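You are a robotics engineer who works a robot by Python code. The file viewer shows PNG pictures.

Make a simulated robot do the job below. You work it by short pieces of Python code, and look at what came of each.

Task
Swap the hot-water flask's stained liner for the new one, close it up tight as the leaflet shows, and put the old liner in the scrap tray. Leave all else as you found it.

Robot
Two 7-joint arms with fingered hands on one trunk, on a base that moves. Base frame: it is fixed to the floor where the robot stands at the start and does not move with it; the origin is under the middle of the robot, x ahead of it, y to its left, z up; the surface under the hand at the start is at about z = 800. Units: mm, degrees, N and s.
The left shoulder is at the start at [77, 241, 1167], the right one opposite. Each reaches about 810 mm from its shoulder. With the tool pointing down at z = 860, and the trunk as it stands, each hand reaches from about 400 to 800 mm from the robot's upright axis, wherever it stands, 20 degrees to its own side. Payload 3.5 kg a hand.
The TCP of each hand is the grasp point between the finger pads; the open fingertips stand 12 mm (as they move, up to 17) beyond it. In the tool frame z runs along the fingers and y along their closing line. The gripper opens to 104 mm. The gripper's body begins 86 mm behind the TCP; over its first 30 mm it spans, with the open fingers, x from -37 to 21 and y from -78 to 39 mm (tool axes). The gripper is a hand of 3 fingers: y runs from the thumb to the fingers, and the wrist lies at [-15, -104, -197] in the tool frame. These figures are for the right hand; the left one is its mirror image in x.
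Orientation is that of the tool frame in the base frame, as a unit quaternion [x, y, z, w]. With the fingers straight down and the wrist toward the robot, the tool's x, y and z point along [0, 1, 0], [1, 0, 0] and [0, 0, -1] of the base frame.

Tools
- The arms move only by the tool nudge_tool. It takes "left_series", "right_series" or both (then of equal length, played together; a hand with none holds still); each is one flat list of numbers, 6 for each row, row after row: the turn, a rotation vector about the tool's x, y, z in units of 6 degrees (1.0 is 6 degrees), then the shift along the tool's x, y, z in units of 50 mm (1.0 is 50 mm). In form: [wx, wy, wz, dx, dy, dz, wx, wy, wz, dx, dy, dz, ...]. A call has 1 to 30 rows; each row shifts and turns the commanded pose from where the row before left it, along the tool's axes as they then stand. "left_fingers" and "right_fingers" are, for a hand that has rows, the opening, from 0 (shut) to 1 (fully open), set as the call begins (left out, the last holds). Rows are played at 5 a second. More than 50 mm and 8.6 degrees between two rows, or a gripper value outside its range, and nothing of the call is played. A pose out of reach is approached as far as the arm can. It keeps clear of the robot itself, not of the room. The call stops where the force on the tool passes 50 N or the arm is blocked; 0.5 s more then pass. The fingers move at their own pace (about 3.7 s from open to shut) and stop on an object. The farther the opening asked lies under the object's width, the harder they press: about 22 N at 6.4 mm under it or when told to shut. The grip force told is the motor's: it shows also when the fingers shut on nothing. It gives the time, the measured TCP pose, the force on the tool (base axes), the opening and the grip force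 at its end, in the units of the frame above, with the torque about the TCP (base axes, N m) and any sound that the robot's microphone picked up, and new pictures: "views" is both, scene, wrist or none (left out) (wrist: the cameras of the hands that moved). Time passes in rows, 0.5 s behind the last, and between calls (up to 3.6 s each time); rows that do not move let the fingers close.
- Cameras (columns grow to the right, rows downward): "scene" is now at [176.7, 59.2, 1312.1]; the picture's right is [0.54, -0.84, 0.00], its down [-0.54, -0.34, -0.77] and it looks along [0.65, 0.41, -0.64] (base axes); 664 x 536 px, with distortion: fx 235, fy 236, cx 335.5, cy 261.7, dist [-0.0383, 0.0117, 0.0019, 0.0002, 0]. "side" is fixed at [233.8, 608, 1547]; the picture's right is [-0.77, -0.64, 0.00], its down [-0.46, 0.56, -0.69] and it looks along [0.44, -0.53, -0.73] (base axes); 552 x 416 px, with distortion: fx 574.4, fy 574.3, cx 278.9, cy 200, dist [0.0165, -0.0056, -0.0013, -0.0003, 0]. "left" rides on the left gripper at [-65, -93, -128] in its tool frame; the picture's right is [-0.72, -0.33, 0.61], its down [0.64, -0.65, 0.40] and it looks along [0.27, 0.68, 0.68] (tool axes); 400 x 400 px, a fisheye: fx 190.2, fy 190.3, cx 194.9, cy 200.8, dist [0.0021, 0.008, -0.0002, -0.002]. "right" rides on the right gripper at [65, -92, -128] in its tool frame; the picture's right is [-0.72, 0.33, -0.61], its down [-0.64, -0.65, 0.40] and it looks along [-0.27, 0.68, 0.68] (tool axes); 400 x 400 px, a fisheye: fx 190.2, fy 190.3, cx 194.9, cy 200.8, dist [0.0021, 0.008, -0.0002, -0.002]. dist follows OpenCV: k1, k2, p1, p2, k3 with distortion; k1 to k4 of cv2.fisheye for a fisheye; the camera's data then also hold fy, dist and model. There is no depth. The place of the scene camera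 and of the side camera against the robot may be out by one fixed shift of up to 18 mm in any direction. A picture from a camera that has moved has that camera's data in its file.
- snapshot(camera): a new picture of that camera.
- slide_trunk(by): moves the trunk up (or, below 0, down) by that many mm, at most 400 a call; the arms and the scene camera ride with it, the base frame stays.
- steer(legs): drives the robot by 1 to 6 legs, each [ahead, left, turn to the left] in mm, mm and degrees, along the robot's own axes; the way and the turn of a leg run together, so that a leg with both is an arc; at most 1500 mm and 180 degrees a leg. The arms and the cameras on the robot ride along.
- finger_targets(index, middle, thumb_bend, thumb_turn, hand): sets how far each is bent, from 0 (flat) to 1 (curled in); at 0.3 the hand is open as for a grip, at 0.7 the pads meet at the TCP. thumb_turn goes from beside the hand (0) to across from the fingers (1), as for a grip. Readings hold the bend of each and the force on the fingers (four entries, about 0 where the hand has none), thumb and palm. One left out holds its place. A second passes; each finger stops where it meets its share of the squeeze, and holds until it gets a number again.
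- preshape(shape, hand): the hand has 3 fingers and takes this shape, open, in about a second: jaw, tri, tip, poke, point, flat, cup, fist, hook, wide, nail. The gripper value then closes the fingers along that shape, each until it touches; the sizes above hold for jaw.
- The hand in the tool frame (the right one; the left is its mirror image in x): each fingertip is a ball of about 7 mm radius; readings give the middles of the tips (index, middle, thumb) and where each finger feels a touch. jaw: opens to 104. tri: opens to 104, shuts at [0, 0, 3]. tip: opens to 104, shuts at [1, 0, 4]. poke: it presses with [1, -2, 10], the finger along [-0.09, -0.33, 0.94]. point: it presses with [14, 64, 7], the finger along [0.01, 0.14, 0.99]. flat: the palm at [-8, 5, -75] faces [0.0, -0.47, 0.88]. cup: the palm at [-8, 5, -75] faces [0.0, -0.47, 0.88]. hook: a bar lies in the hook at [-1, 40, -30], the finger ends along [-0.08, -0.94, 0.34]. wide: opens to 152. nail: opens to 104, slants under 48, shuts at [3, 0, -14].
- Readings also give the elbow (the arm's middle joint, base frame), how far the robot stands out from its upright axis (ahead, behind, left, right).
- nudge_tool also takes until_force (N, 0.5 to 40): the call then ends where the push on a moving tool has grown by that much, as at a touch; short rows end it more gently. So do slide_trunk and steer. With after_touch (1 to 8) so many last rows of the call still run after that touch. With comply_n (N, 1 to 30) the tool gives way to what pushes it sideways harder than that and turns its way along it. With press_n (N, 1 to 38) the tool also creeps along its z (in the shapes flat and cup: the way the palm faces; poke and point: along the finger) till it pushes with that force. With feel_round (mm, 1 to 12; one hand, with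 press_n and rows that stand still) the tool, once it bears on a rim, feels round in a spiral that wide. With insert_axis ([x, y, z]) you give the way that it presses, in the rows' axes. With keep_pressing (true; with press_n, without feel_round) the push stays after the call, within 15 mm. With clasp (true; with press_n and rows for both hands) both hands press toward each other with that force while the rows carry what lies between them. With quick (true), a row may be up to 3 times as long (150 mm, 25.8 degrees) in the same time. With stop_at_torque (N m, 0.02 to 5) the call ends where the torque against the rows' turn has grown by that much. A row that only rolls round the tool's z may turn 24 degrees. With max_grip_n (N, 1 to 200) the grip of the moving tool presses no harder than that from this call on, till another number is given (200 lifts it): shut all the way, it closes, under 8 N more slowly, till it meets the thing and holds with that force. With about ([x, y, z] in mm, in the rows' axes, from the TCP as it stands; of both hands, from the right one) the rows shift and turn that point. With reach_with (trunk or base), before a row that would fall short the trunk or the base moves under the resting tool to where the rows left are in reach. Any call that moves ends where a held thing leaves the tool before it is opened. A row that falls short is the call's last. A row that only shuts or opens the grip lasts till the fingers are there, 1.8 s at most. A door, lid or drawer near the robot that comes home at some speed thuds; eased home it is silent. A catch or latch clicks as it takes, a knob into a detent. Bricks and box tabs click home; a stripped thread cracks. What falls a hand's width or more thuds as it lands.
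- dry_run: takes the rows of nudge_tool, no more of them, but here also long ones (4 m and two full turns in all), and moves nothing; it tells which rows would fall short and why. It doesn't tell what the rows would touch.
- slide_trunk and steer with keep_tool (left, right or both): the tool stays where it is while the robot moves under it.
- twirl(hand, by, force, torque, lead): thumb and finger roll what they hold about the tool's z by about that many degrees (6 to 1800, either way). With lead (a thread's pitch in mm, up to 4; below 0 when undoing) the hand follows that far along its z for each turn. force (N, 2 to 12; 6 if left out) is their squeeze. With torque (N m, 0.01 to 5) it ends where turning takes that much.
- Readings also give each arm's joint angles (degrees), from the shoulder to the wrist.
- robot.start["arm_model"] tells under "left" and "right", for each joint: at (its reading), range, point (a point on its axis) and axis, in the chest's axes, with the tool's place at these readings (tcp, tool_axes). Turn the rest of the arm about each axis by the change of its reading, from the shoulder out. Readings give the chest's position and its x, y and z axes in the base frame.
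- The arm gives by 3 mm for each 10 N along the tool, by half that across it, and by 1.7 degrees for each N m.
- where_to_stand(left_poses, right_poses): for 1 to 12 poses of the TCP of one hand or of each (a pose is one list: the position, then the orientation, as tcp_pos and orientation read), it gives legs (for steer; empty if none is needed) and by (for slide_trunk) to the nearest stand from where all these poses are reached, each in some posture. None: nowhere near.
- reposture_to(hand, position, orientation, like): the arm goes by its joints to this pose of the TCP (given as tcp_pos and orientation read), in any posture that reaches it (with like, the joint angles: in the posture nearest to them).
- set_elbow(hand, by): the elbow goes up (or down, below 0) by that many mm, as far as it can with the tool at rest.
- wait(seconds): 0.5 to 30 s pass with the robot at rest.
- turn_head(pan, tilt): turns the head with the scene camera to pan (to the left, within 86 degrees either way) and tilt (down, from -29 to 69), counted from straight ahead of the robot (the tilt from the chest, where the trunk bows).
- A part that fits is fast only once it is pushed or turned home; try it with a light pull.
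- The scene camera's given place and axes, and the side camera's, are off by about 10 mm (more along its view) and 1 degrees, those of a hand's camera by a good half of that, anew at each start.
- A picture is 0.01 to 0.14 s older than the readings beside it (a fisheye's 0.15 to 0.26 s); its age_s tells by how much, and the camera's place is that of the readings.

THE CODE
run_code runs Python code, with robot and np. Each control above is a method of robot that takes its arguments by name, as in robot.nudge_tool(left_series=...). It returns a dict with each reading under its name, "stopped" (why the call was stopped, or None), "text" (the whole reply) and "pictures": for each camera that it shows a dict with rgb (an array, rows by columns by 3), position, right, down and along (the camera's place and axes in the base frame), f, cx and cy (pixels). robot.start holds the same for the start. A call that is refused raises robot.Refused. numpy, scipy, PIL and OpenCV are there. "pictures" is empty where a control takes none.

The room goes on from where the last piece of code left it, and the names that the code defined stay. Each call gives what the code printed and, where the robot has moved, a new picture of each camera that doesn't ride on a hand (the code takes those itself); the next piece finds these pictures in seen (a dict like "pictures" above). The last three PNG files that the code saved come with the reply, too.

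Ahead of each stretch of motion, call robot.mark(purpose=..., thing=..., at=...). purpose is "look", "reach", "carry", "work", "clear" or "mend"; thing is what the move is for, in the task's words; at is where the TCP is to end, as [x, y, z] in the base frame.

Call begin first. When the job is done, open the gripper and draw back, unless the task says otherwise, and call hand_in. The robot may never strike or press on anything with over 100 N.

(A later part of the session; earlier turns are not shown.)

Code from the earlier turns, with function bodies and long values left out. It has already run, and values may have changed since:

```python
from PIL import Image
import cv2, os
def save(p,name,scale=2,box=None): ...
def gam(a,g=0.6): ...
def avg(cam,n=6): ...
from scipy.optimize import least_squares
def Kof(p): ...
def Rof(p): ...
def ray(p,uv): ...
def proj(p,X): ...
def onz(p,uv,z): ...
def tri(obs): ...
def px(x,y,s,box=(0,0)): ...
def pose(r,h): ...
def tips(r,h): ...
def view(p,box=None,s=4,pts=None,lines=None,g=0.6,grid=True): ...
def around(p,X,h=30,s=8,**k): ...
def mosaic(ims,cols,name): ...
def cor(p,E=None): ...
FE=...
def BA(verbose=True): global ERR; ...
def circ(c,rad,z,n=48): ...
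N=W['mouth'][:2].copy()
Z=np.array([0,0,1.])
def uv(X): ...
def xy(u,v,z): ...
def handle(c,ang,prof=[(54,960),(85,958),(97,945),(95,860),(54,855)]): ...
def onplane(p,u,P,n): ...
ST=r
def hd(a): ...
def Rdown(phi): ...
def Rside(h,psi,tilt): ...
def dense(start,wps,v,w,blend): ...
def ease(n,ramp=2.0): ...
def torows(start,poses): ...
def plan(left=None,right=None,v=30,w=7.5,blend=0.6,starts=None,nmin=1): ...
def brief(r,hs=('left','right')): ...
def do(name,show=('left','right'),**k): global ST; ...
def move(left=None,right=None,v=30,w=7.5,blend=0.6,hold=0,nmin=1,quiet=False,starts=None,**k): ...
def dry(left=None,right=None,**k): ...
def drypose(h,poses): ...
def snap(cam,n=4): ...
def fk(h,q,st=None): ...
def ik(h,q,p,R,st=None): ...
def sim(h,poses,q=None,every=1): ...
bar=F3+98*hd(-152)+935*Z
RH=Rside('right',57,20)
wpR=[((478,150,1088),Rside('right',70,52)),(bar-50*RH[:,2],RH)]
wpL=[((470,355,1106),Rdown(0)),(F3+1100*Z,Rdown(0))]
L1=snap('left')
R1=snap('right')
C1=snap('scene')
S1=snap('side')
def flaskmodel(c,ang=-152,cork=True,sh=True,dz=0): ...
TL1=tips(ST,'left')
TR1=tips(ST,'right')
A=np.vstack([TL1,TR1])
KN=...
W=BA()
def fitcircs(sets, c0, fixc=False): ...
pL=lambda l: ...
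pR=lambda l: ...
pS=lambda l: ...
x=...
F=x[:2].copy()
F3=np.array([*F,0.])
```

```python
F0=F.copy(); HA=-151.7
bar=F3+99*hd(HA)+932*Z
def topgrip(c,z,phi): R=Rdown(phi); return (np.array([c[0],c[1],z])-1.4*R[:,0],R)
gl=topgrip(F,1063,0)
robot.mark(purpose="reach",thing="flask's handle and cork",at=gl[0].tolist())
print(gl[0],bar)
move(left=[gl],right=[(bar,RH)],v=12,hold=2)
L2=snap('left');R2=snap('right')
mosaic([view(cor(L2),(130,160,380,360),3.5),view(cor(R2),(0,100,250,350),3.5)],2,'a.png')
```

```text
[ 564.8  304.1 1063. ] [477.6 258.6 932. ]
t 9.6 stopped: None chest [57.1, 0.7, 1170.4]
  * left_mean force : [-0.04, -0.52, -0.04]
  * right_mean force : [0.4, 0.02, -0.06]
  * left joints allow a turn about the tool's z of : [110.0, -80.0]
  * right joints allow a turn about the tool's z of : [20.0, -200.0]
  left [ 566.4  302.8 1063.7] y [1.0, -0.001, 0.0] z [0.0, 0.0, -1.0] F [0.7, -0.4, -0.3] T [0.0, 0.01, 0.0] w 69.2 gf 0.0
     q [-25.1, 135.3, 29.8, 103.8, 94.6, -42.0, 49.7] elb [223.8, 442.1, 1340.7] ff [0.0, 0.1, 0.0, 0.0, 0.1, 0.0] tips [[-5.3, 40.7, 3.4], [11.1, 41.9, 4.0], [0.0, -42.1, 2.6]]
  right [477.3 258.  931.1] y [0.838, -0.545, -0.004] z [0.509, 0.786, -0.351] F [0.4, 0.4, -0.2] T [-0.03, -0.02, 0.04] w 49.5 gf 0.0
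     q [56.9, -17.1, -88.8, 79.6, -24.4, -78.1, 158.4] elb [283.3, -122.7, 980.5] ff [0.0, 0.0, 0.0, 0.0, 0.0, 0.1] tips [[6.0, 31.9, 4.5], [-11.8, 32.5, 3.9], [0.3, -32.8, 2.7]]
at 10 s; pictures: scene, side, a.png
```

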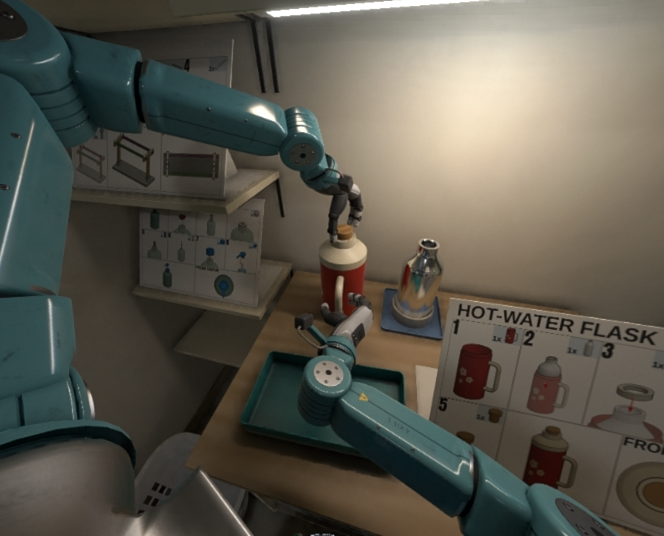

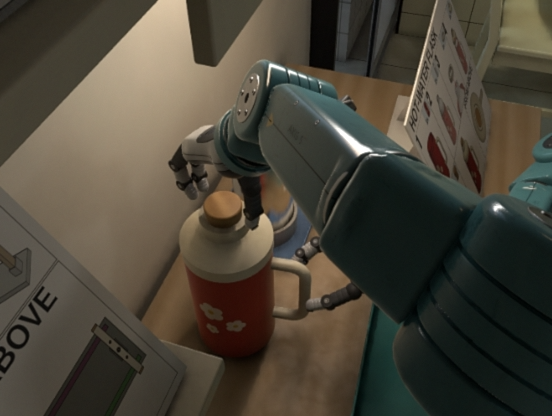

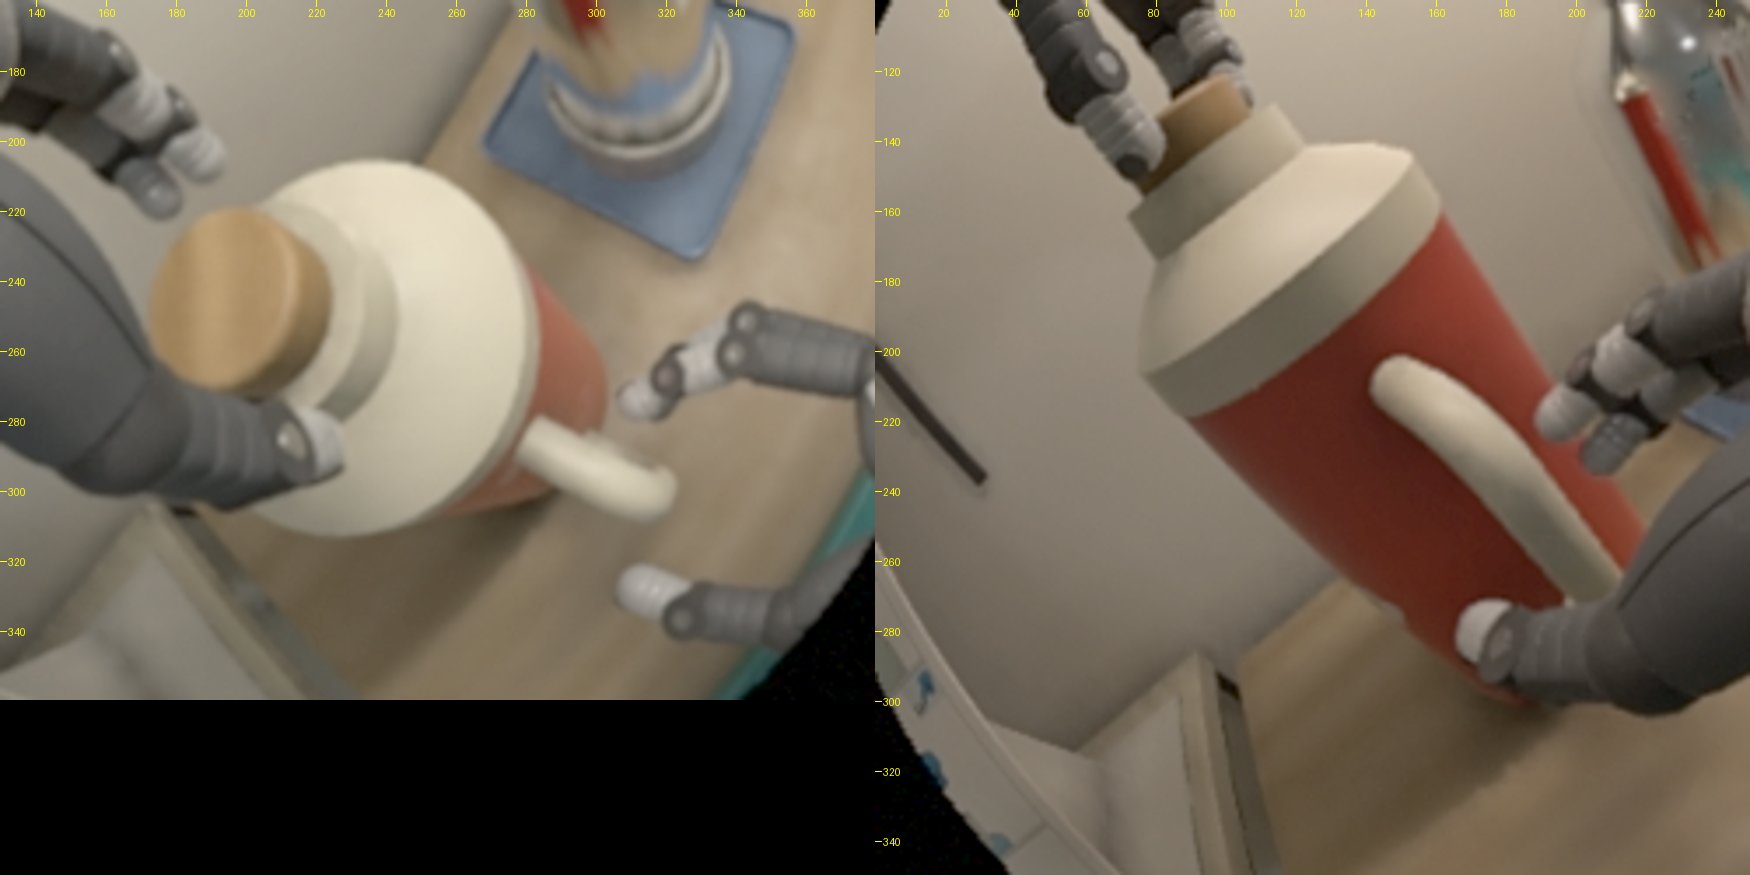

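```python
z6=[0.]*6
def row(h,d=(0,0,0),w=(0,0,0)):
    p,R=pose(ST,h); return [float(x) for x in list(R.T@np.array(w,float)/6)+list(R.T@np.array(d,float)/50)]
do('nudge_tool',left_series=row('left',(-1.2,1,-0.5))+z6*5,right_series=row('right',(0.8,1.2,0))+z6*5,left_fingers=0,right_fingers=0)
print(ST['text'])
L2=snap('left');R2=snap('right')
mosaic([view(cor(L2),(130,160,380,360),3.5),view(cor(R2),(0,100,250,350),3.5)],2,'a.png')
```

```text
t 11.4 stopped: None chest [57.4, 0.8, 1170.3]
  * left_mean force : [0.15, -0.02, -0.11]
  * left_touch : [[-5.2, 19.7, 3.0], [9.9, 20.8, 4.4], [0.0, -24.3, 3.1]]
  * right_mean force : [0.33, -0.12, -0.05]
  * right_touch : [[4.5, 5.0, 1.1], [-11.6, 7.0, 2.8], [0.6, -10.5, 1.7]]
  * left joints allow a turn about the tool's z of : [110.0, -80.0]
  * right joints allow a turn about the tool's z of : [20.0, -200.0]
  left [ 564.5  302.9 1061.9] y [1.0, -0.001, 0.0] z [0.0, 0.0, -1.0] F [-0.2, -0.2, -0.7] T [-0.02, 0.0, 0.02] w 37.1 gf 15.2
     q [-24.8, 134.9, 29.5, 104.3, 94.1, -41.9, 50.0] elb [219.3, 446.0, 1339.6] ff [11.2, 6.5, 0.1, 0.0, 17.3, 0.0] tips [[-5.7, 23.4, 3.9], [10.6, 23.4, 3.5], [0.8, -28.2, 3.9]]
  right [477.9 259.4 930.8] y [0.838, -0.545, -0.004] z [0.509, 0.786, -0.351] F [0.7, 0.4, 0.0] T [0.0, 0.01, 0.02] w 8.0 gf 21.5
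     q [57.0, -17.4, -88.7, 78.8, -24.3, -77.8, 158.4] elb [283.8, -124.6, 980.7] ff [5.2, 2.4, 0.1, 0.0, 7.1, 0.0] tips [[5.9, 8.2, 3.7], [-11.2, 10.8, 4.1], [0.4, -15.1, 4.0]]
t: 11.4
left_tcp_pos: [564.5, 302.9, 1061.9]
left_orientation: [0.708, 0.707, 0.0, 0.0]
left_ft_force: [-0.2, -0.2, -0.7]
left_mean force: [0.15, -0.02, -0.11]
left_torque: [-0.02, 0.0, 0.02]
left_grip_width: 37.1
left_finger_force: 15.2
left_shape: jaw
left_bend: [0.57, 0.57, 0.55, 1.0]
left_finger forces: [11.2, 6.5, 0.1, 0.0, 17.3, 0.0]
left_fingertips: [[-5.7, 23.4, 3.9], [10.6, 23.4, 3.5], [0.8, -28.2, 3.9]]
left_touch: [[-5.2, 19.7, 3.0], [9.9, 20.8, 4.4], [0.0, -24.3, 3.1]]
left_joint angles: [-24.8, 134.9, 29.5, 104.3, 94.1, -41.9, 50.0]
left_elbow: [219.3, 446.0, 1339.6]
right_tcp_pos: [477.9, 259.4, 930.8]
right_orientation: [0.723, 0.391, 0.5, -0.273]
right_ft_force: [0.7, 0.4, 0.0]
right_mean force: [0.33, -0.12, -0.05]
right_torque: [0.0, 0.01, 0.02]
right_grip_width: 8.0
right_finger_force: 21.5
right_shape: jaw
right_bend: [0.69, 0.67, 0.65, 1.0]
right_finger forces: [5.2, 2.4, 0.1, 0.0, 7.1, 0.0]
right_fingertips: [[5.9, 8.2, 3.7], [-11.2, 10.8, 4.1], [0.4, -15.1, 4.0]]
right_touch: [[4.5, 5.0, 1.1], [-11.6, 7.0, 2.8], [0.6, -10.5, 1.7]]
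right_joint angles: [57.0, -17.4, -88.7, 78.8, -24.3, -77.8, 158.4]
right_elbow: [283.8, -124.6, 980.7]
left joints allow a turn about the tool's z of: [110.0, -80.0]
right joints allow a turn about the tool's z of: [20.0, -200.0]
trunk travel left (down, up): [-264.0, 490.0]
robot x, y, heading: [2.0, 0.6, 0.0]
stands out: [626.0, 240.0, 522.0, 307.0]
chest position: [57.4, 0.8, 1170.3]
chest axes: [[0.9874, 0.0, -0.1584], [0.0, 1.0, -0.0001], [0.1584, 0.0001, 0.9874]]
head pan, tilt: [34.9, 36.0]
at 11 s; pictures: scene, side, a.png
```

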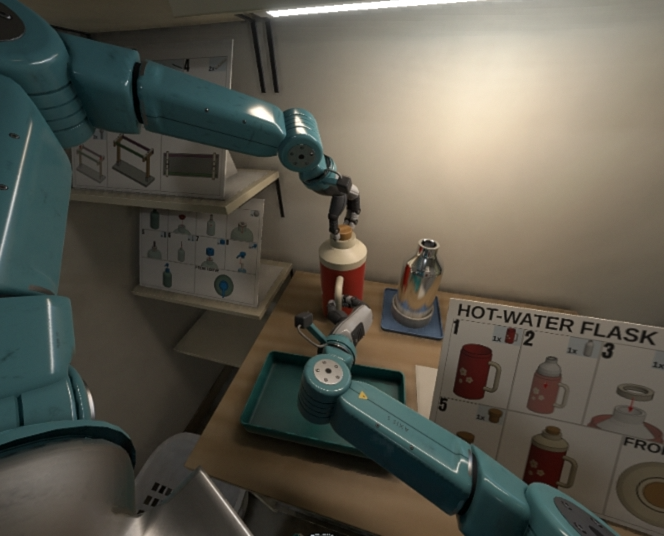

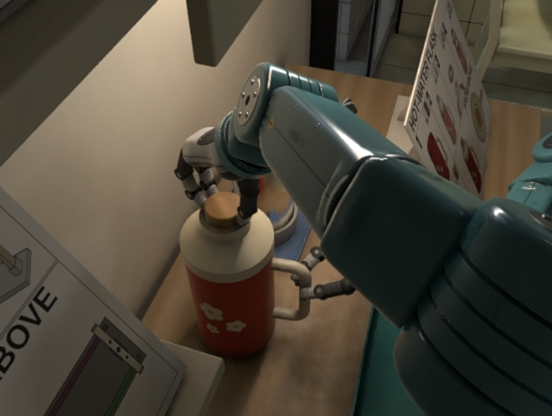

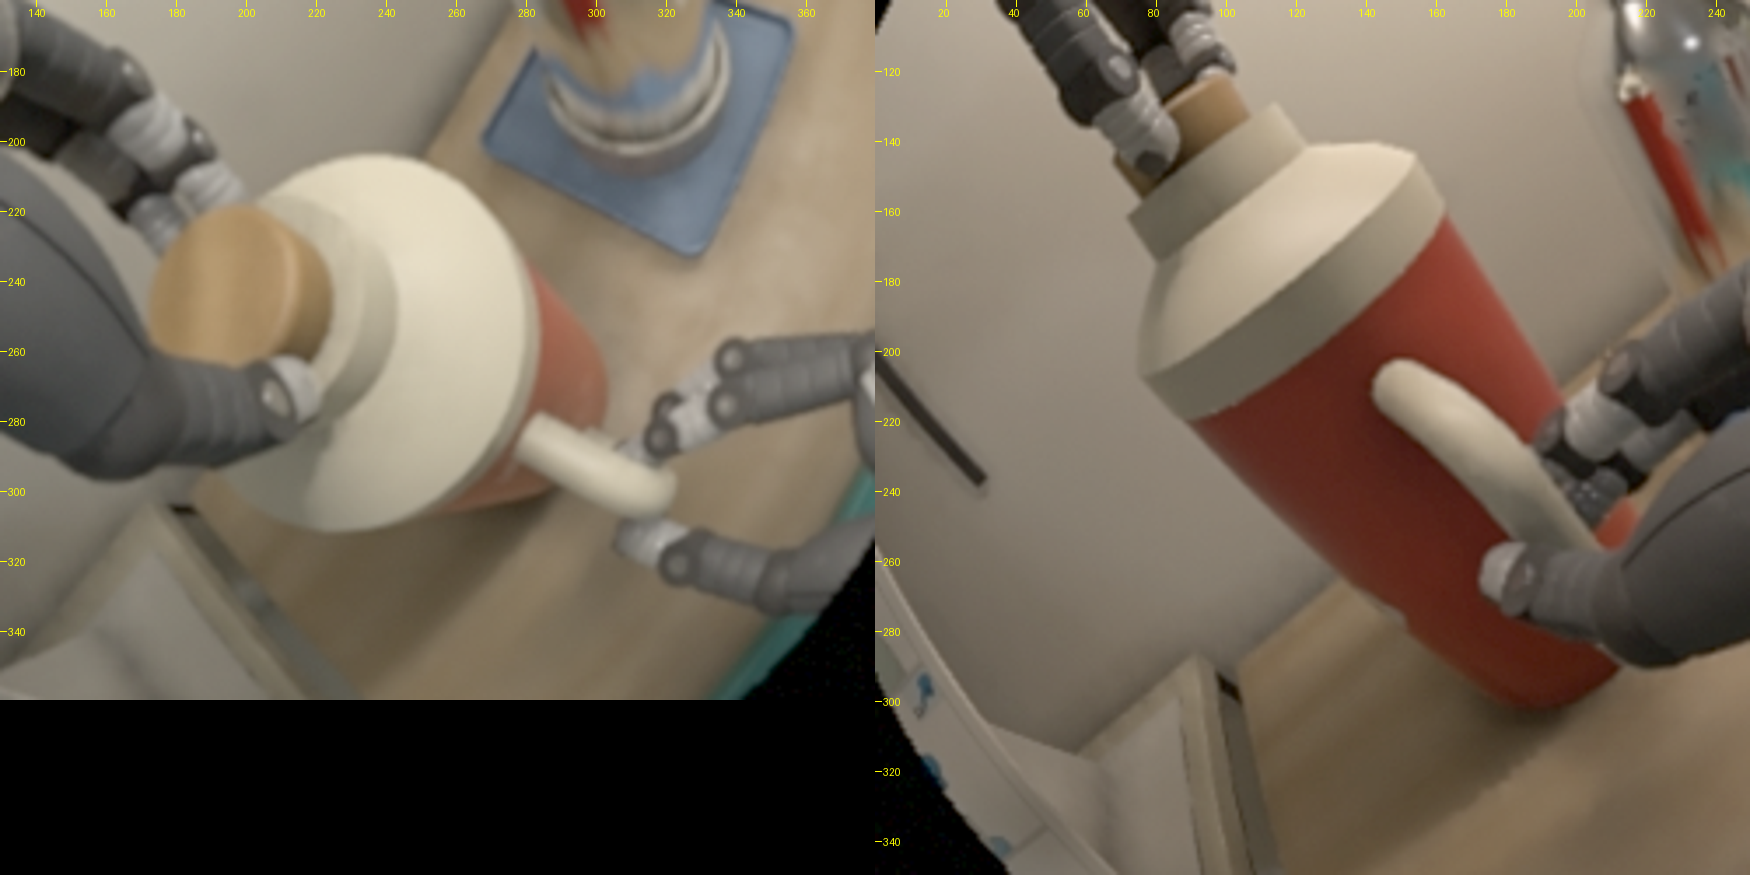

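```python
CORKGRIP=pose(ST,'left')
robot.mark(purpose="work",thing="cork",at=[564.5,303,1075])
do('nudge_tool',left_series=row('left',(0,0,2.5))*5,until_force=14)
L2=snap('left');R2=snap('right')
mosaic([view(cor(L2),(130,160,380,360),3.5),view(cor(R2),(0,80,250,330),3.5)],2,'a.png')
```

```text
t 12.8 stopped: None chest [57.4, 0.8, 1170.3]
  * left_touch : [[-4.6, 19.9, 2.9], [8.9, 20.2, 2.7], [0.4, -24.4, 1.5]]
  * right_touch : [[6.8, 5.9, -1.7], [-10.4, 6.0, 1.9], [0.2, -9.9, -0.1]]
  * left joints allow a turn about the tool's z of : [110.0, -80.0]
  left [ 563.1  303.6 1074.3] y [1.0, -0.001, 0.0] z [0.0, 0.0, -1.0] F [-0.5, 0.3, 0.0] T [0.0, -0.03, -0.02] w 37.0 gf 15.5
     q [-23.8, 134.9, 30.4, 103.5, 96.3, -43.6, 48.1] elb [217.7, 447.0, 1340.4] ff [8.6, 6.2, 0.0, 0.1, 14.9, 0.0] tips [[-5.7, 23.4, 3.9], [10.6, 23.4, 3.5], [0.2, -29.3, 3.5]]
  right [477.7 259.7 930.4] y [0.838, -0.545, -0.004] z [0.509, 0.786, -0.351] F [0.4, 1.0, -0.2] T [-0.03, 0.03, 0.01] w 7.7 gf 21.8
     q [57.0, -17.5, -88.7, 78.7, -24.3, -77.7, 158.4] elb [283.8, -124.6, 980.7] ff [13.0, 6.9, 0.0, 0.1, 18.9, 0.1] tips [[7.0, 6.9, 4.5], [-10.3, 11.1, 3.0], [0.5, -12.8, 1.4]]
at 13 s; pictures: scene, side, a.png
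```

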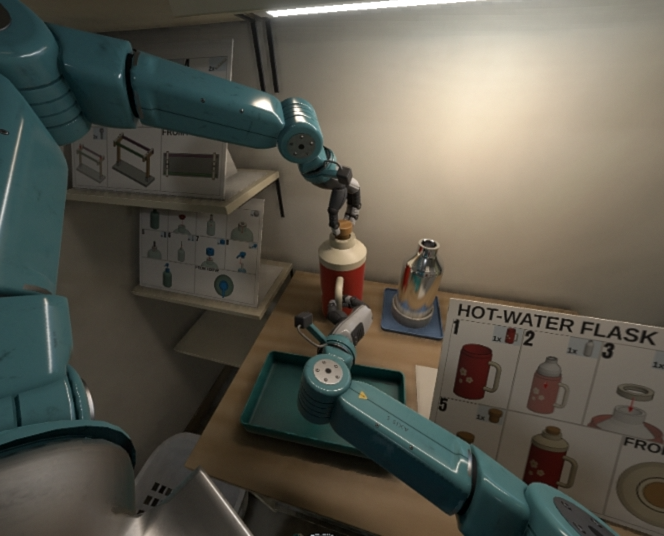

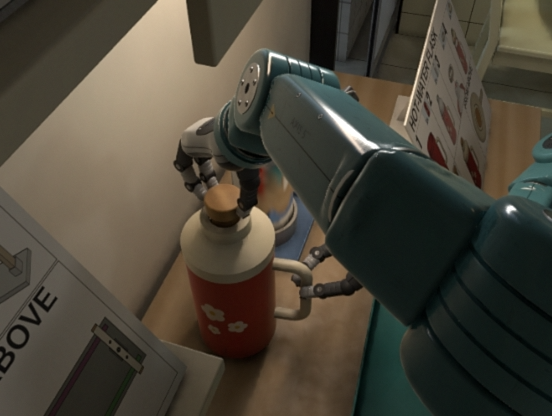

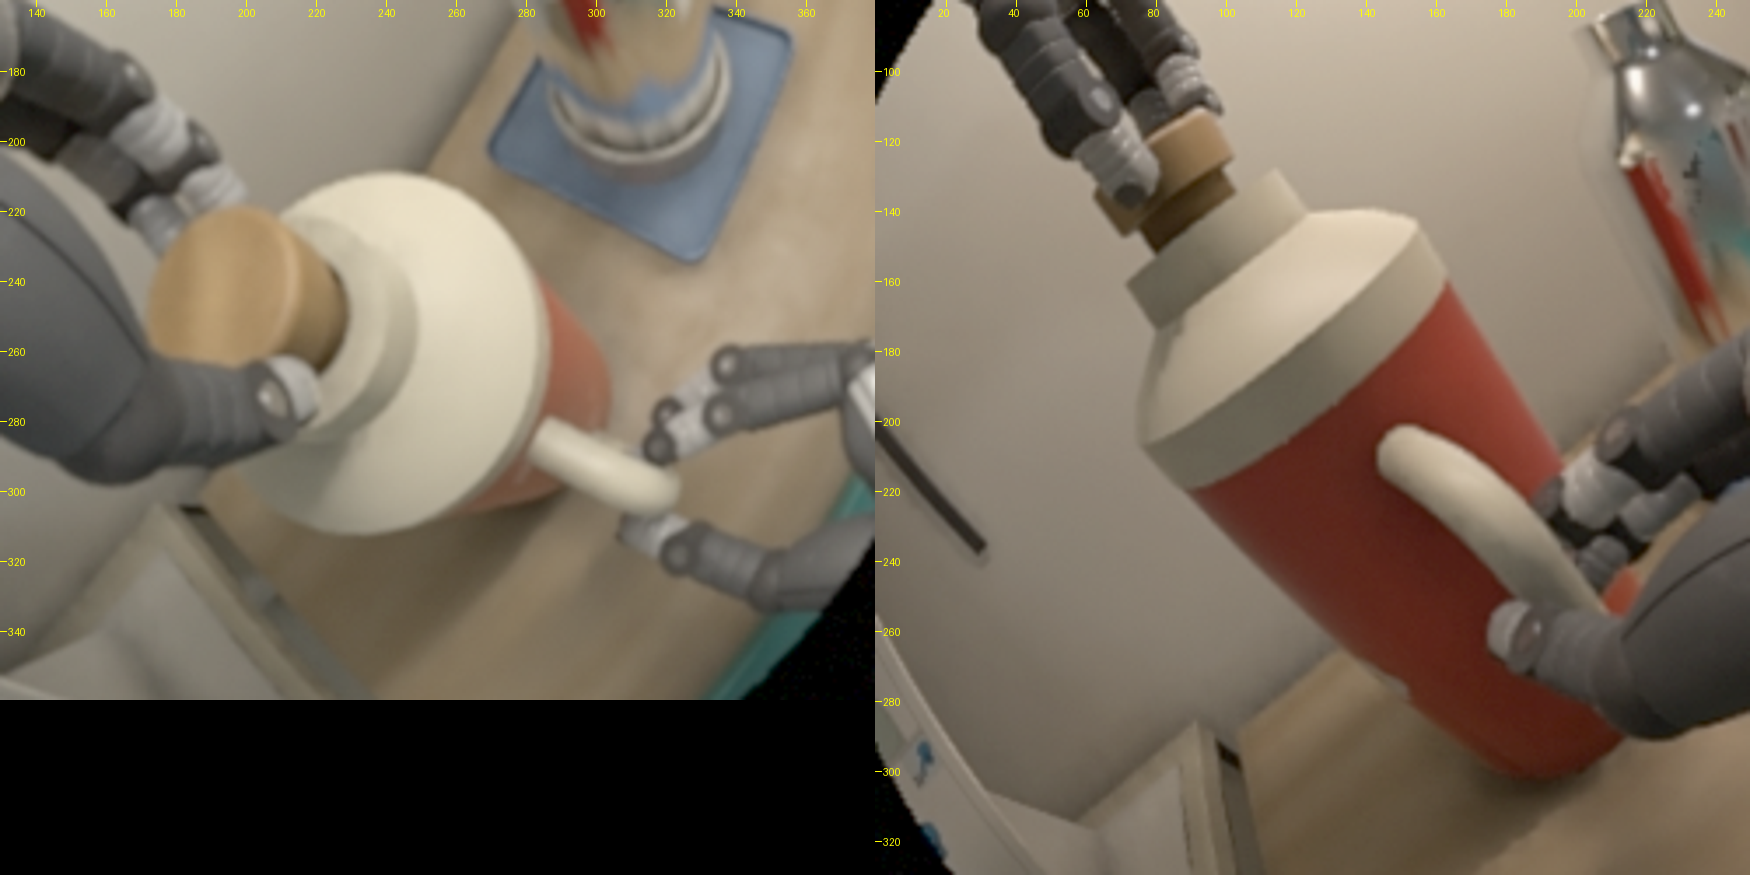

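```python
robot.mark(purpose="carry",thing="cork",at=[563,304,1104])
move(left=[((563.5,303.6,1104),Rdown(0))],v=14)
L3=snap('left');R3=snap('right');S3=snap('side')
p,_=pose(ST,'left'); c=p[:2]+np.array([-1.4,2]); dz=p[2]-CORKGRIP[0][2]
ls=[circ(c,22.5,1066+dz),circ(c,22.5,1050+dz),circ(c,16,1025+dz)]
mosaic([view(cor(L3),(150,190,300,320),5),view(cor(R3),(30,70,160,200),6,lines=ls),view(cor(S3),(170,150,290,280),6)],3,'a.png')
```

```text
t 14.1 stopped: None chest [57.4, 0.8, 1170.3]
  * left_touch : [[-4.5, 20.2, 3.7], [9.4, 20.1, 4.4], [0.5, -23.8, 3.3]]
  * right_touch : [[7.2, 5.3, -1.3], [-11.5, 5.8, 1.9], [0.0, -9.2, 0.4]]
  * left joints allow a turn about the tool's z of : [100.0, -80.0]
  left [ 565.7  303.8 1104.7] y [1.0, -0.001, 0.0] z [0.0, 0.0, -1.0] F [0.1, 0.4, -0.8] T [0.02, 0.01, 0.01] w 36.5 gf 15.4
     q [-22.1, 135.3, 32.7, 100.7, 101.1, -47.3, 43.6] elb [214.8, 444.5, 1345.1] ff [8.7, 5.4, 0.1, 0.0, 14.6, 0.1] tips [[-5.7, 23.4, 3.9], [10.6, 23.4, 3.5], [-1.5, -29.0, 3.5]]
  right [477.7 259.7 930.4] y [0.838, -0.545, -0.004] z [0.509, 0.786, -0.351] F [0.3, 0.2, -0.2] T [-0.02, 0.03, 0.0] w 7.7 gf 21.8
     q [57.0, -17.5, -88.7, 78.7, -24.3, -77.7, 158.4] elb [283.8, -124.6, 980.7] ff [13.1, 6.8, 0.0, 0.0, 18.9, 0.1] tips [[7.0, 6.9, 4.5], [-10.3, 11.1, 3.0], [0.5, -12.8, 1.4]]
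at 14 s; pictures: scene, side
```

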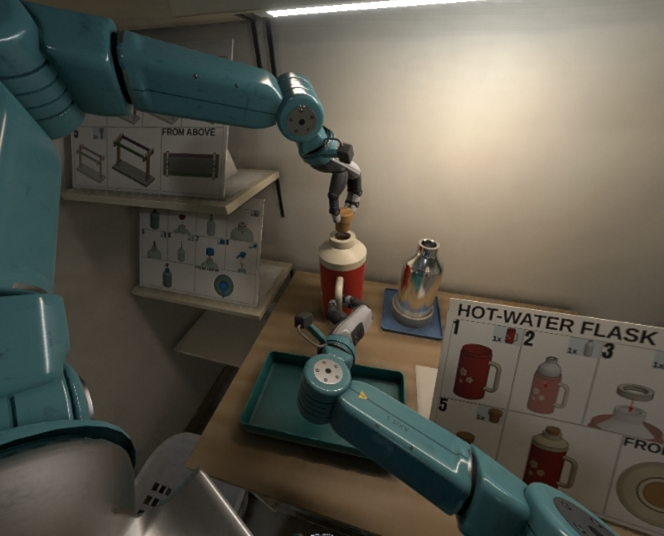

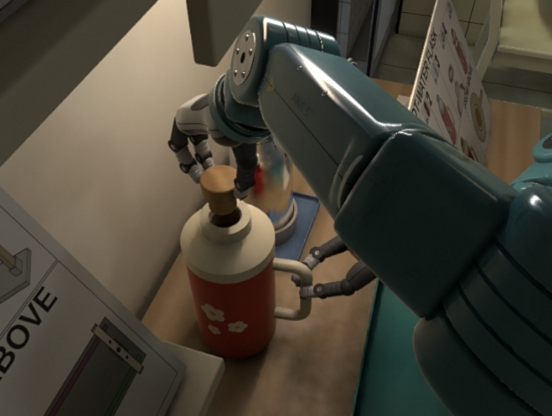

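View /workdir/runs/start0/a.png

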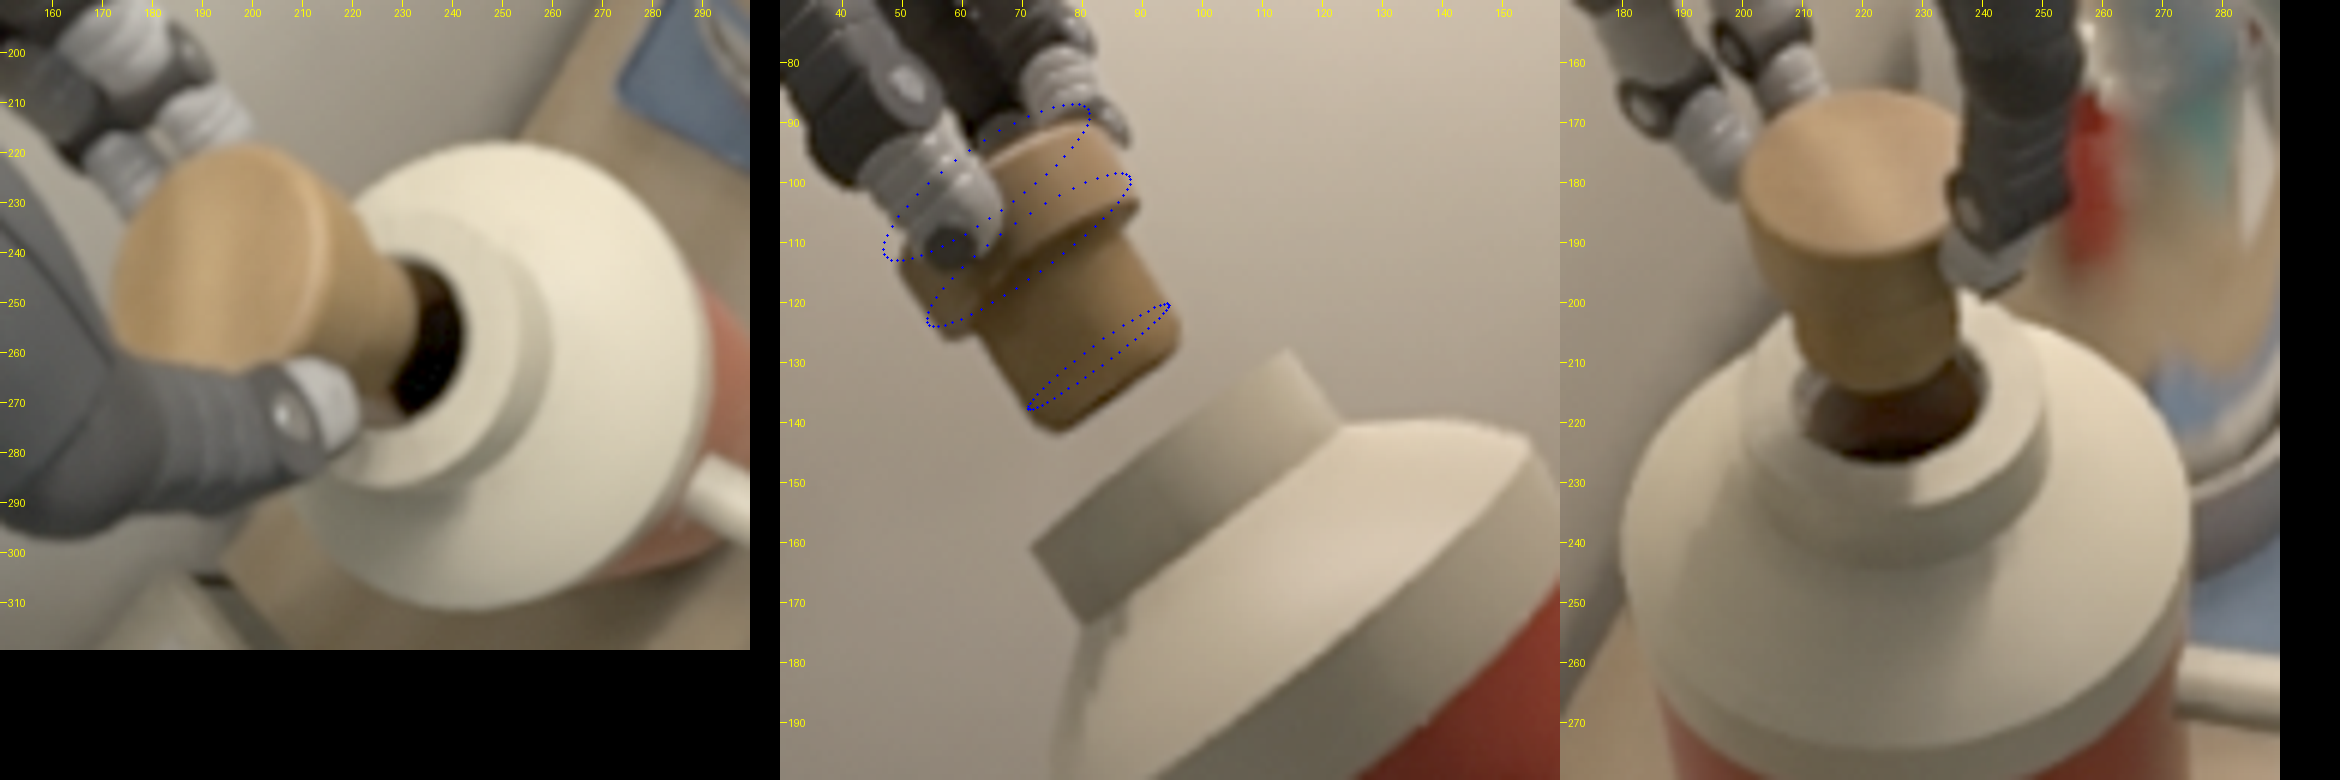

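```python
def mosaic(ims,cols,name):
    w=max(i.width for i in ims);h=max(i.height for i in ims);rows=-(-len(ims)//cols)
    M=Image.new('RGB',(w*cols,h*rows))
    for k,i in enumerate(ims): M.paste(i,((k%cols)*w,(k//cols)*h))
    if max(M.size)>1900: f=1900/max(M.size); M=M.resize((int(M.width*f),int(M.height*f)),Image.LANCZOS)
    M.save(name)
def handspheres(h,p,R,w,elbow=None):
    m=-1 if h=='left' else 1; g=w/2
    S=[('tip',(6,g+7,4),8),('tip',(-11,g+7,4),8),('thumbtip',(0,-g-7,3),9),('finger',(6,g*0.85+24,-24),10),('finger',(-12,g*0.85+24,-24),10),('knuckle',(-4,g*0.4+35,-52),19),('palm',(-8,15,-82),27),('palm',(-10,-25,-105),33),('thumb',(0,-g*0.8-20,-28),12),('thumb',(0,-g*0.3-34,-68),20),('ring',(-15,-55,-132),42),('neck',(-15,-78,-162),36),('wrist',(-15,-104,-197),58),('cam',(65,-92,-128),24),('cam',(35,-75,-135),14),('cam',(40,-95,-158),14)]
    out=[(n,p+R@np.array([m*c[0],c[1],c[2]]),r_) for n,c,r_ in S]
    if elbow is not None:
        wr=out[12][1]; out+=[('forearm',wr+(elbow-wr)*t,45) for t in (.2,.4,.6,.8)]+[('elbow',elbow,62)]
    return out
def box(lo,hi):
    lo=np.array(lo,float);hi=np.array(hi,float)
    def f(X):
        q=np.maximum(lo-uv(X),uv(X)-hi); return np.linalg.norm(np.maximum(q,0))+min(q.max(),0)
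    return f
def cyl(c,r_,z0,z1):
    c=np.array(c[:2],float)
    def f(X):
        q=np.array([np.linalg.norm(X[:2]-c)-r_,max(z0-X[2],X[2]-z1)]); return np.linalg.norm(np.maximum(q,0))+min(q.max(),0)
    return f
def slab(u0,z0,u1,z1,v0,v1):
    def f(X):
        u,v,z=uv(X); d=np.array([u1-u0,z1-z0],float); q=np.array([u-u0,z-z0]); t=np.clip(q@d/(d@d),0,1)
        return np.hypot(np.linalg.norm(q-t*d),max(v0-v,v-v1,0))-2
    return f
def cloud(P,r_): return lambda X: np.linalg.norm(P-X,axis=1).min()-r_
TRAY=np.array([W[k] for k in['trayFR','trayFL','trayNL','trayNR']]); TRAY[:,2]=842
ENV={'table':box((234,-594,700),(775,267,804)),'wall':box((783,-900,0),(900,900,2500)),'valance':box((534,-600,1398),(552,272,1460)),'topshelf':box((534,-600,1425),(790,740,1460)),
'shelfUp':box((545,287,1120),(790,740,1143)),'shelfLow':box((545,287,798),(790,740,820)),'leafSoap':slab(555,820,700,1085,298,740),'leafAirer':slab(555,1143,700,1405,298,740),
'leaflet':slab(312,805,461,1066,-540,-127),'leafprop':box((400,-500,804),(500,-160,960)),'flask':cyl(F,58,804,1012),'flasktop':cyl(F,32,1000,1050),'handle':cloud(handle(F,HA,[(54,968),(79,970),(92,965),(99,947),(99,860),(54,853)]),8),
'new':cyl(N,47,804,995),'newneck':cyl(N,23,990,1038),'tray':cloud(np.concatenate([np.linspace(TRAY[i],TRAY[(i+1)%4],40) for i in range(4)]),2)}
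def clear(h,poses,w,skip=(),extra=None,other=True,q=None,lim=45,opose=None):
    o='left' if h=='right' else 'right'; best={}
    OS=(handspheres(o,*pose(ST,o),ST[o+'_grip_width'],np.array(ST[o+'_elbow'])) if opose is None else handspheres(o,*opose)) if other else []
    q=ST[h+'_joint angles'] if q is None else q
    for i,(p,R) in enumerate(poses):
        p=np.array(p,float); q,e,pts=ik(h,q,p,R); S=handspheres(h,p,R,w,pts[3])+[('held',p+R@np.array(c,float),r_) for c,r_ in (extra or [])]
        if e>3: print('  ik err',i,round(e))
        for n,X,r_ in S:
            for k,f in ENV.items():
                if k in skip: continue
                d=f(X)-r_
                if d<best.get((n,k),(lim,))[0]: best[(n,k)]=(d,i)
            for n2,X2,r2 in OS:
                d=np.linalg.norm(X-X2)-r_-r2
                if d<best.get((n,'o_'+n2),(lim,))[0]: best[(n,'o_'+n2)]=(d,i)
    print(h,len(poses),'poses;',', '.join(f'{a}/{b} {d:.0f}@{i}' for (a,b),(d,i) in sorted(best.items(),key=lambda t:t[1][0])),'| q',q.round(0),'elbow uv',uv(pts[3]).round(0))
    return q
CORK=xy(610,215,804)
wp=[(xy(575,170,1100),Rdown(22)),(xy(575,205,960),Rdown(34)),(CORK+56*Z,Rdown(36))]
s,PS=plan(left=wp); clear('left',PS['left'],40,extra=[((0,0,26),17)]); dry(left=wp)
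```

```text
left 15 poses; held/flasktop 11@1, held/table 13@14, cam/flask 33@14, forearm/shelfUp 38@14, cam/handle 38@14, wrist/valance 39@0, tip/flasktop 41@2, thumbtip/flasktop 42@0, palm/leafSoap 43@14, tip/table 44@14, thumbtip/table 44@14 | q [-42. 122.  16. 115.  43. -50. 113.] elbow uv [ 392.  373. 1249.]
15 rows: every row is in reach
left fingertips at the last pose, as now bent (base frame): [[507.0, 435.0, 856.0], [497.0, 448.0, 856.0], [462.0, 407.0, 857.0]]
at 14 s; pictures: scene, side
```

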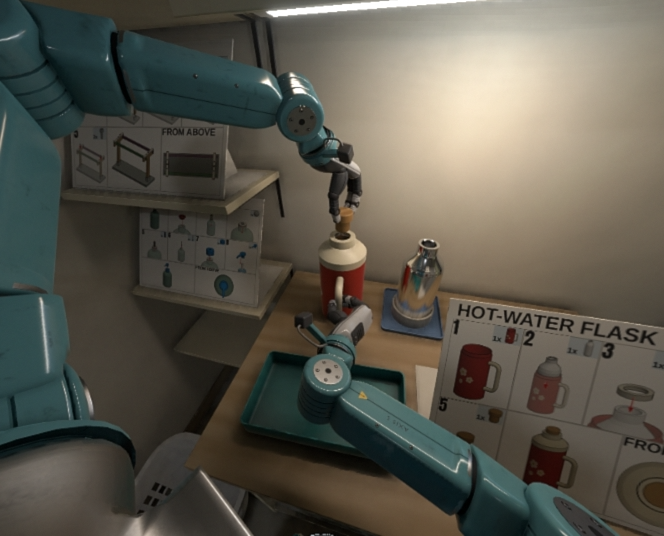

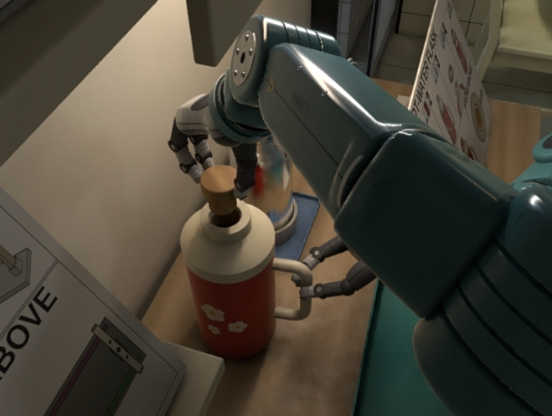

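```python
robot.mark(purpose="carry",thing="cork",at=(CORK+42*Z).tolist())
move(left=wp,v=25)
do('nudge_tool',show=('left',),left_series=row('left',(0,0,-2.5))*9,until_force=2)
print(ST['text'][:300])
L3=snap('left')
mosaic([view(cor(L3),s=2.2)],1,'a.png')
```

```text
t 18.0 stopped: None chest [57.4, 0.8, 1170.3]
  * left_touch : [[-5.1, 18.9, 3.1], [9.6, 20.4, 3.8], [-0.1, -23.6, 3.3]]
  * right_touch : [[6.5, 5.4, -2.6], [-11.2, 5.7, 2.0], [-0.2, -8.8, 0.3]]
  * left joints allow a turn about the tool's z of : [150.0, -110.0]
  left [484.  425.2 860.4] y [0.809, 0.588, 0.004] z [0.002, 0.004, -1.0] F [0.4, 0.2, 0.3] T [0.01, -0.04, 0.0] w 35.0 gf 15.6
     q [-42.8, 121.1, 16.6, 115.4, 42.9, -51.4, 112.7] elb [223.8, 491.3, 1246.6] ff [9.1, 6.3, 0.0, 0.0, 14.5, 0.0] tips [[-5.7, 23.4, 3.9], [10.6, 23.4, 3.5], [-0.6, -29.6, 3.2]]
  right [477.6 259.7 930.4] y [0.838, -0.545, -0.004] z [0.509, 0.786, -0.351] F [0.6, 0.9, -0.1] T [0.01, 0.03, -0.02] w 7.6 gf 22.1
     q [57.0, -17.5, -88.7, 78.8, -24.3, -77.8, 158.4] elb [283.8, -124.6, 980.7] ff [13.6, 7.4, 0.0, 0.0, 20.1, 0.0] tips [[7.0, 6.9, 4.5], [-10.3, 11.1, 3.0], [0.5, -12.8, 1.4]]
t 20.2 stopped: stopped in row 9 (left hand): the force on the tool changed by as much as was asked; the commanded pose now lies on the row's line, as far along as the tool got chest [57.2, 0.7, 1170.3]
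  * left_touch : [[-5.7, 19.9, 3.1], [10.2, 20.1, 3.8], [0.4, -24.0, 2.7]]
  * right_touch : [[7.7, 5.2, -2.0], [-11.4, 6.1, 2.3], [0.3, -8.3, -0.3]]
  * left joints allow a turn about the tool's z of : [140.0, -100.0]
  * stopped in row 9 (left hand) : the force on the tool changed by as much as was asked; the commanded pose now lies on the row's line, as far along as the tool got
  left [485.3 426.3 842.9] y [0.809, 0.588, 0.003] z [0.003, 0.001, -1.0] F [-0.8, 0.4, 0.3] T [-0.03, 0.0, 0.0] w 35.3 gf 17.6
     q [-47.2, 121.6, 18.1, 113.7, 40.2, -50.5, 115.1] elb [227.2, 492.2, 1235.8] ff [11.0, 6.9, 0.0, 0.0, 17.6, 0.1] tips [[-5.7, 23.4, 3.9], [10.6, 23.4, 3.5], [-1.3, -29.3, 3.2]]
t: 20.2
left_tcp_pos: [485.3, 426.3, 842.9]
left_orientation: [0.454, 0.891, 0.001, 0.001]
left_ft_force: [-0.8, 0.4, 0.3]
left_torque: [-0.03, 0.0, 0.0]
left_grip_width: 35.3
left_finger_force: 17.6
left_shape: jaw
left_bend: [0.58, 0.57, 0.55, 1.0]
left_finger forces: [11.0, 6.9, 0.0, 0.0, 17.6, 0
at 20 s; pictures: scene, side, a.png
```

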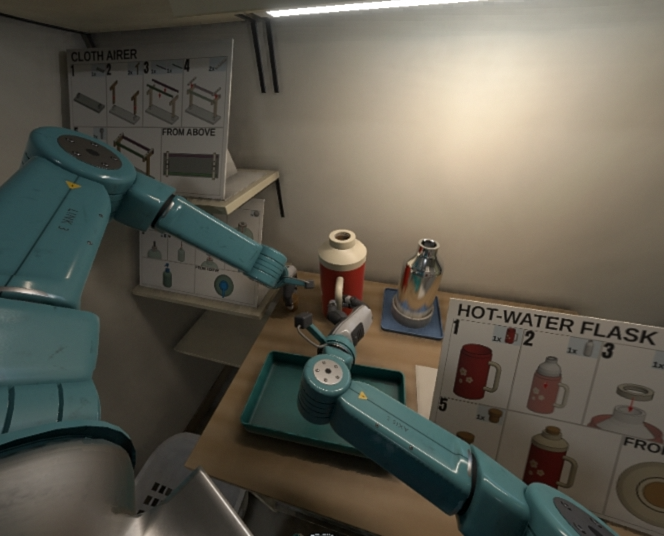

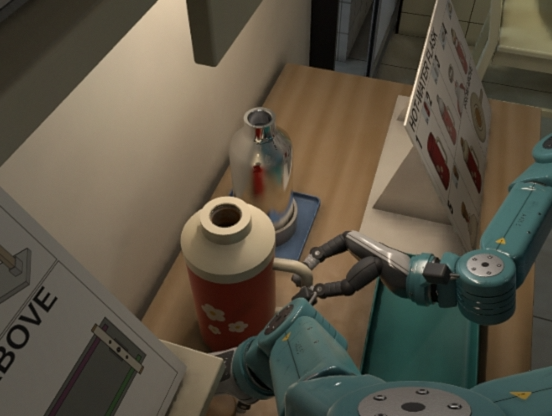

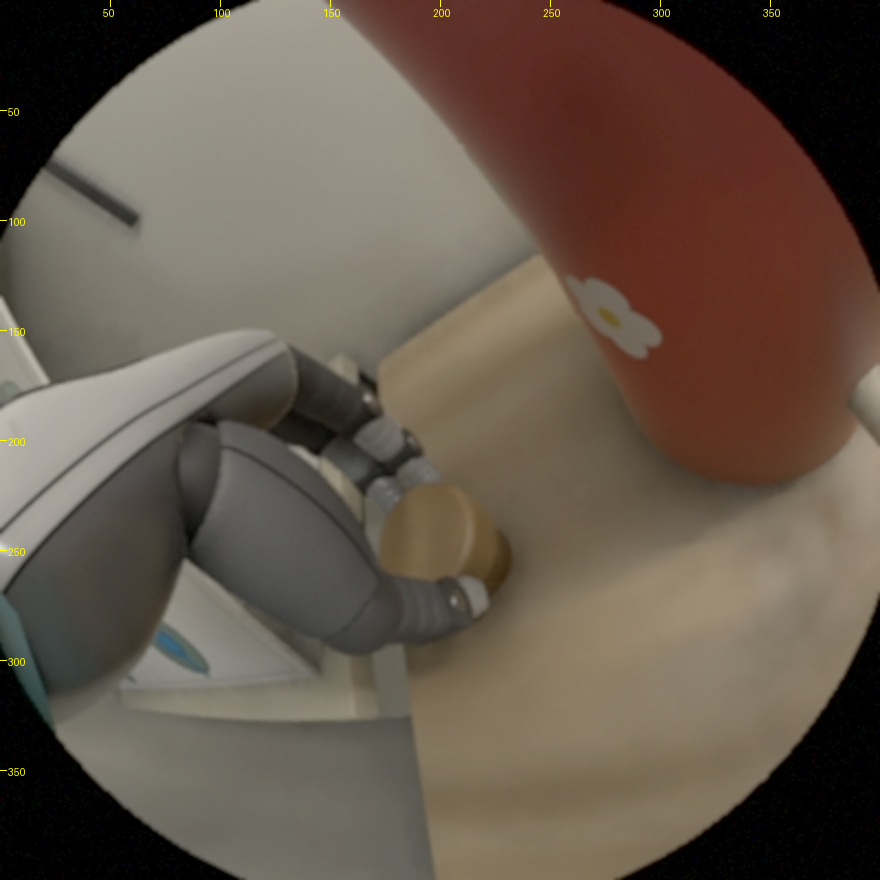

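```python
CORKPOSE=pose(ST,'left')
S4=snap('side');R4=snap('right');C4=snap('scene')
def shiftpx(a,b,bx):
    A=cv2.cvtColor(a['rgb'],cv2.COLOR_RGB2GRAY).astype(np.float32);B=cv2.cvtColor(b['rgb'],cv2.COLOR_RGB2GRAY).astype(np.float32)
    T=A[bx[1]:bx[3],bx[0]:bx[2]]; m=20
    res=cv2.matchTemplate(B[bx[1]-m:bx[3]+m,bx[0]-m:bx[2]+m],T,cv2.TM_CCOEFF_NORMED); _,_,_,l=cv2.minMaxLoc(res)
    M=np.array([[1,0,bx[0]+l[0]-m],[0,1,bx[1]+l[1]-m]],np.float32)
    cc,M=cv2.findTransformECC(T,B,M,cv2.MOTION_TRANSLATION,(3,100,1e-6),None,1); return np.array([M[0,2]-bx[0],M[1,2]-bx[1]]),cc
d,cc=shiftpx(S1,S4,(185,240,265,285)); u0=proj(cor(S1),[*F0,1005])[0]; print(d,cc,onz(cor(S1),u0+d,1005))
d,cc=shiftpx(C1,C4,(318,245,368,275)); u0=proj(cor(C1),[*F0,1005])[0]; print(d,cc,onz(cor(C4),u0+d,1005))
Fn=np.array([563.3,304.6])
wp=[(CORKPOSE[0]+np.array([-5,-3,40]),Rdown(36)),(xy(575,200,980),Rdown(25)),(xy(585,155,1085),Rdown(-15)),topgrip(Fn,1085,-70)]
s,PS=plan(left=wp); q=clear('left',PS['left'],80); dry(left=wp)
P=[topgrip(Fn,1045,p) for p in range(-70,81,15)]
clear('left',P,80,skip=('flask','flasktop'),q=q); sim('left',P,q,2)
drypose('left',wp+P)
mosaic([view(cor(S4),(170,180,320,330),6,lines=flaskmodel(Fn,cork=False)[:1]+[circ(Fn,30,1049.5),circ(Fn,58,1010)]),view(cor(R4),(50,100,200,250),6,lines=[circ(Fn,30,1049.5),circ(Fn,58,1010),circ(Fn,58,991)])],2,'a.png')
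```

```text
[1.5 0.4] 0.9810555077511137 [ 562.8  304.9 1005. ]
[-0.6  0.5] 0.9960451993614358 [ 562.2  305.3 1005. ]
left 20 poses; tip/flasktop 23@12, tip/flask 24@8, thumbtip/flasktop 26@19, finger/flasktop 34@9, thumbtip/table 34@0, tip/table 35@0, wrist/leafAirer 35@15, cam/flask 36@0, finger/flask 36@7, cam/handle 37@0, ring/shelfUp 37@5, forearm/shelfUp 40@1, forearm/leafAirer 40@16, cam/o_thumbtip 41@0, palm/leafSoap 42@0, wrist/shelfUp 42@3, cam/o_thumb 43@0 | q [-45. 132.  51.  71. 147. -68. -63.] elbow uv [ 413.  321. 1280.]
20 rows: every row is in reach
left fingertips at the last pose, as now bent (base frame): [[565.0, 279.0, 1081.0], [581.0, 285.0, 1080.0], [551.0, 331.0, 1082.0]]
left 11 poses; forearm/leafAirer 32@0 | q [ -54.  147.   62.   86.   84. -102.  125.] elbow uv [ 440.  238. 1278.]
0 tcp [ 634.7   73.7 1045. ] err 0.0 q [-49. 130.  50.  74. 147. -64. -64.] elbow [ 416.6  325.5 1264.8] wrist [ 653.1  177.6 1242.2]
2 tcp [ 634.9   73.  1045. ] err 0.0 q [-34. 129.  34.  92. 133. -41. -26.] elbow [ 387.8  346.8 1299.4] wrist [ 598.9  172.1 1242.2]
4 tcp [ 635.4   72.4 1045. ] err 0.0 q [-20. 147.  11. 104. 121. -21.  24.] elbow [ 359.3  289.8 1375.9] wrist [ 554.6  140.3 1242.2]
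6 tcp [ 636.1   72.2 1045. ] err 0.1 q [-24. 147.  22. 107.  89. -43.  81.] elbow [ 369.7  279.2 1370.2] wrist [ 532.2   90.7 1242.2]
8 tcp [ 636.8   72.4 1045. ] err 0.1 q [-35. 147.  38. 100.  87. -72. 106.] elbow [ 401.1  260.2 1340.2] wrist [ 537.7   36.4 1242.2]
10 tcp [ 637.3   72.9 1045. ] err 0.1 q [ -54.  147.   62.   86.   84. -102.  125.] elbow [ 440.   237.8 1277.5] wrist [ 569.5   -7.8 1242.2]
every row is in reach
left fingertips at the last pose, as now bent (base frame): [[575.0, 326.0, 1041.0], [558.0, 329.0, 1041.0], [561.0, 275.0, 1042.0]]
at 20 s; pictures: scene, side, a.png
```

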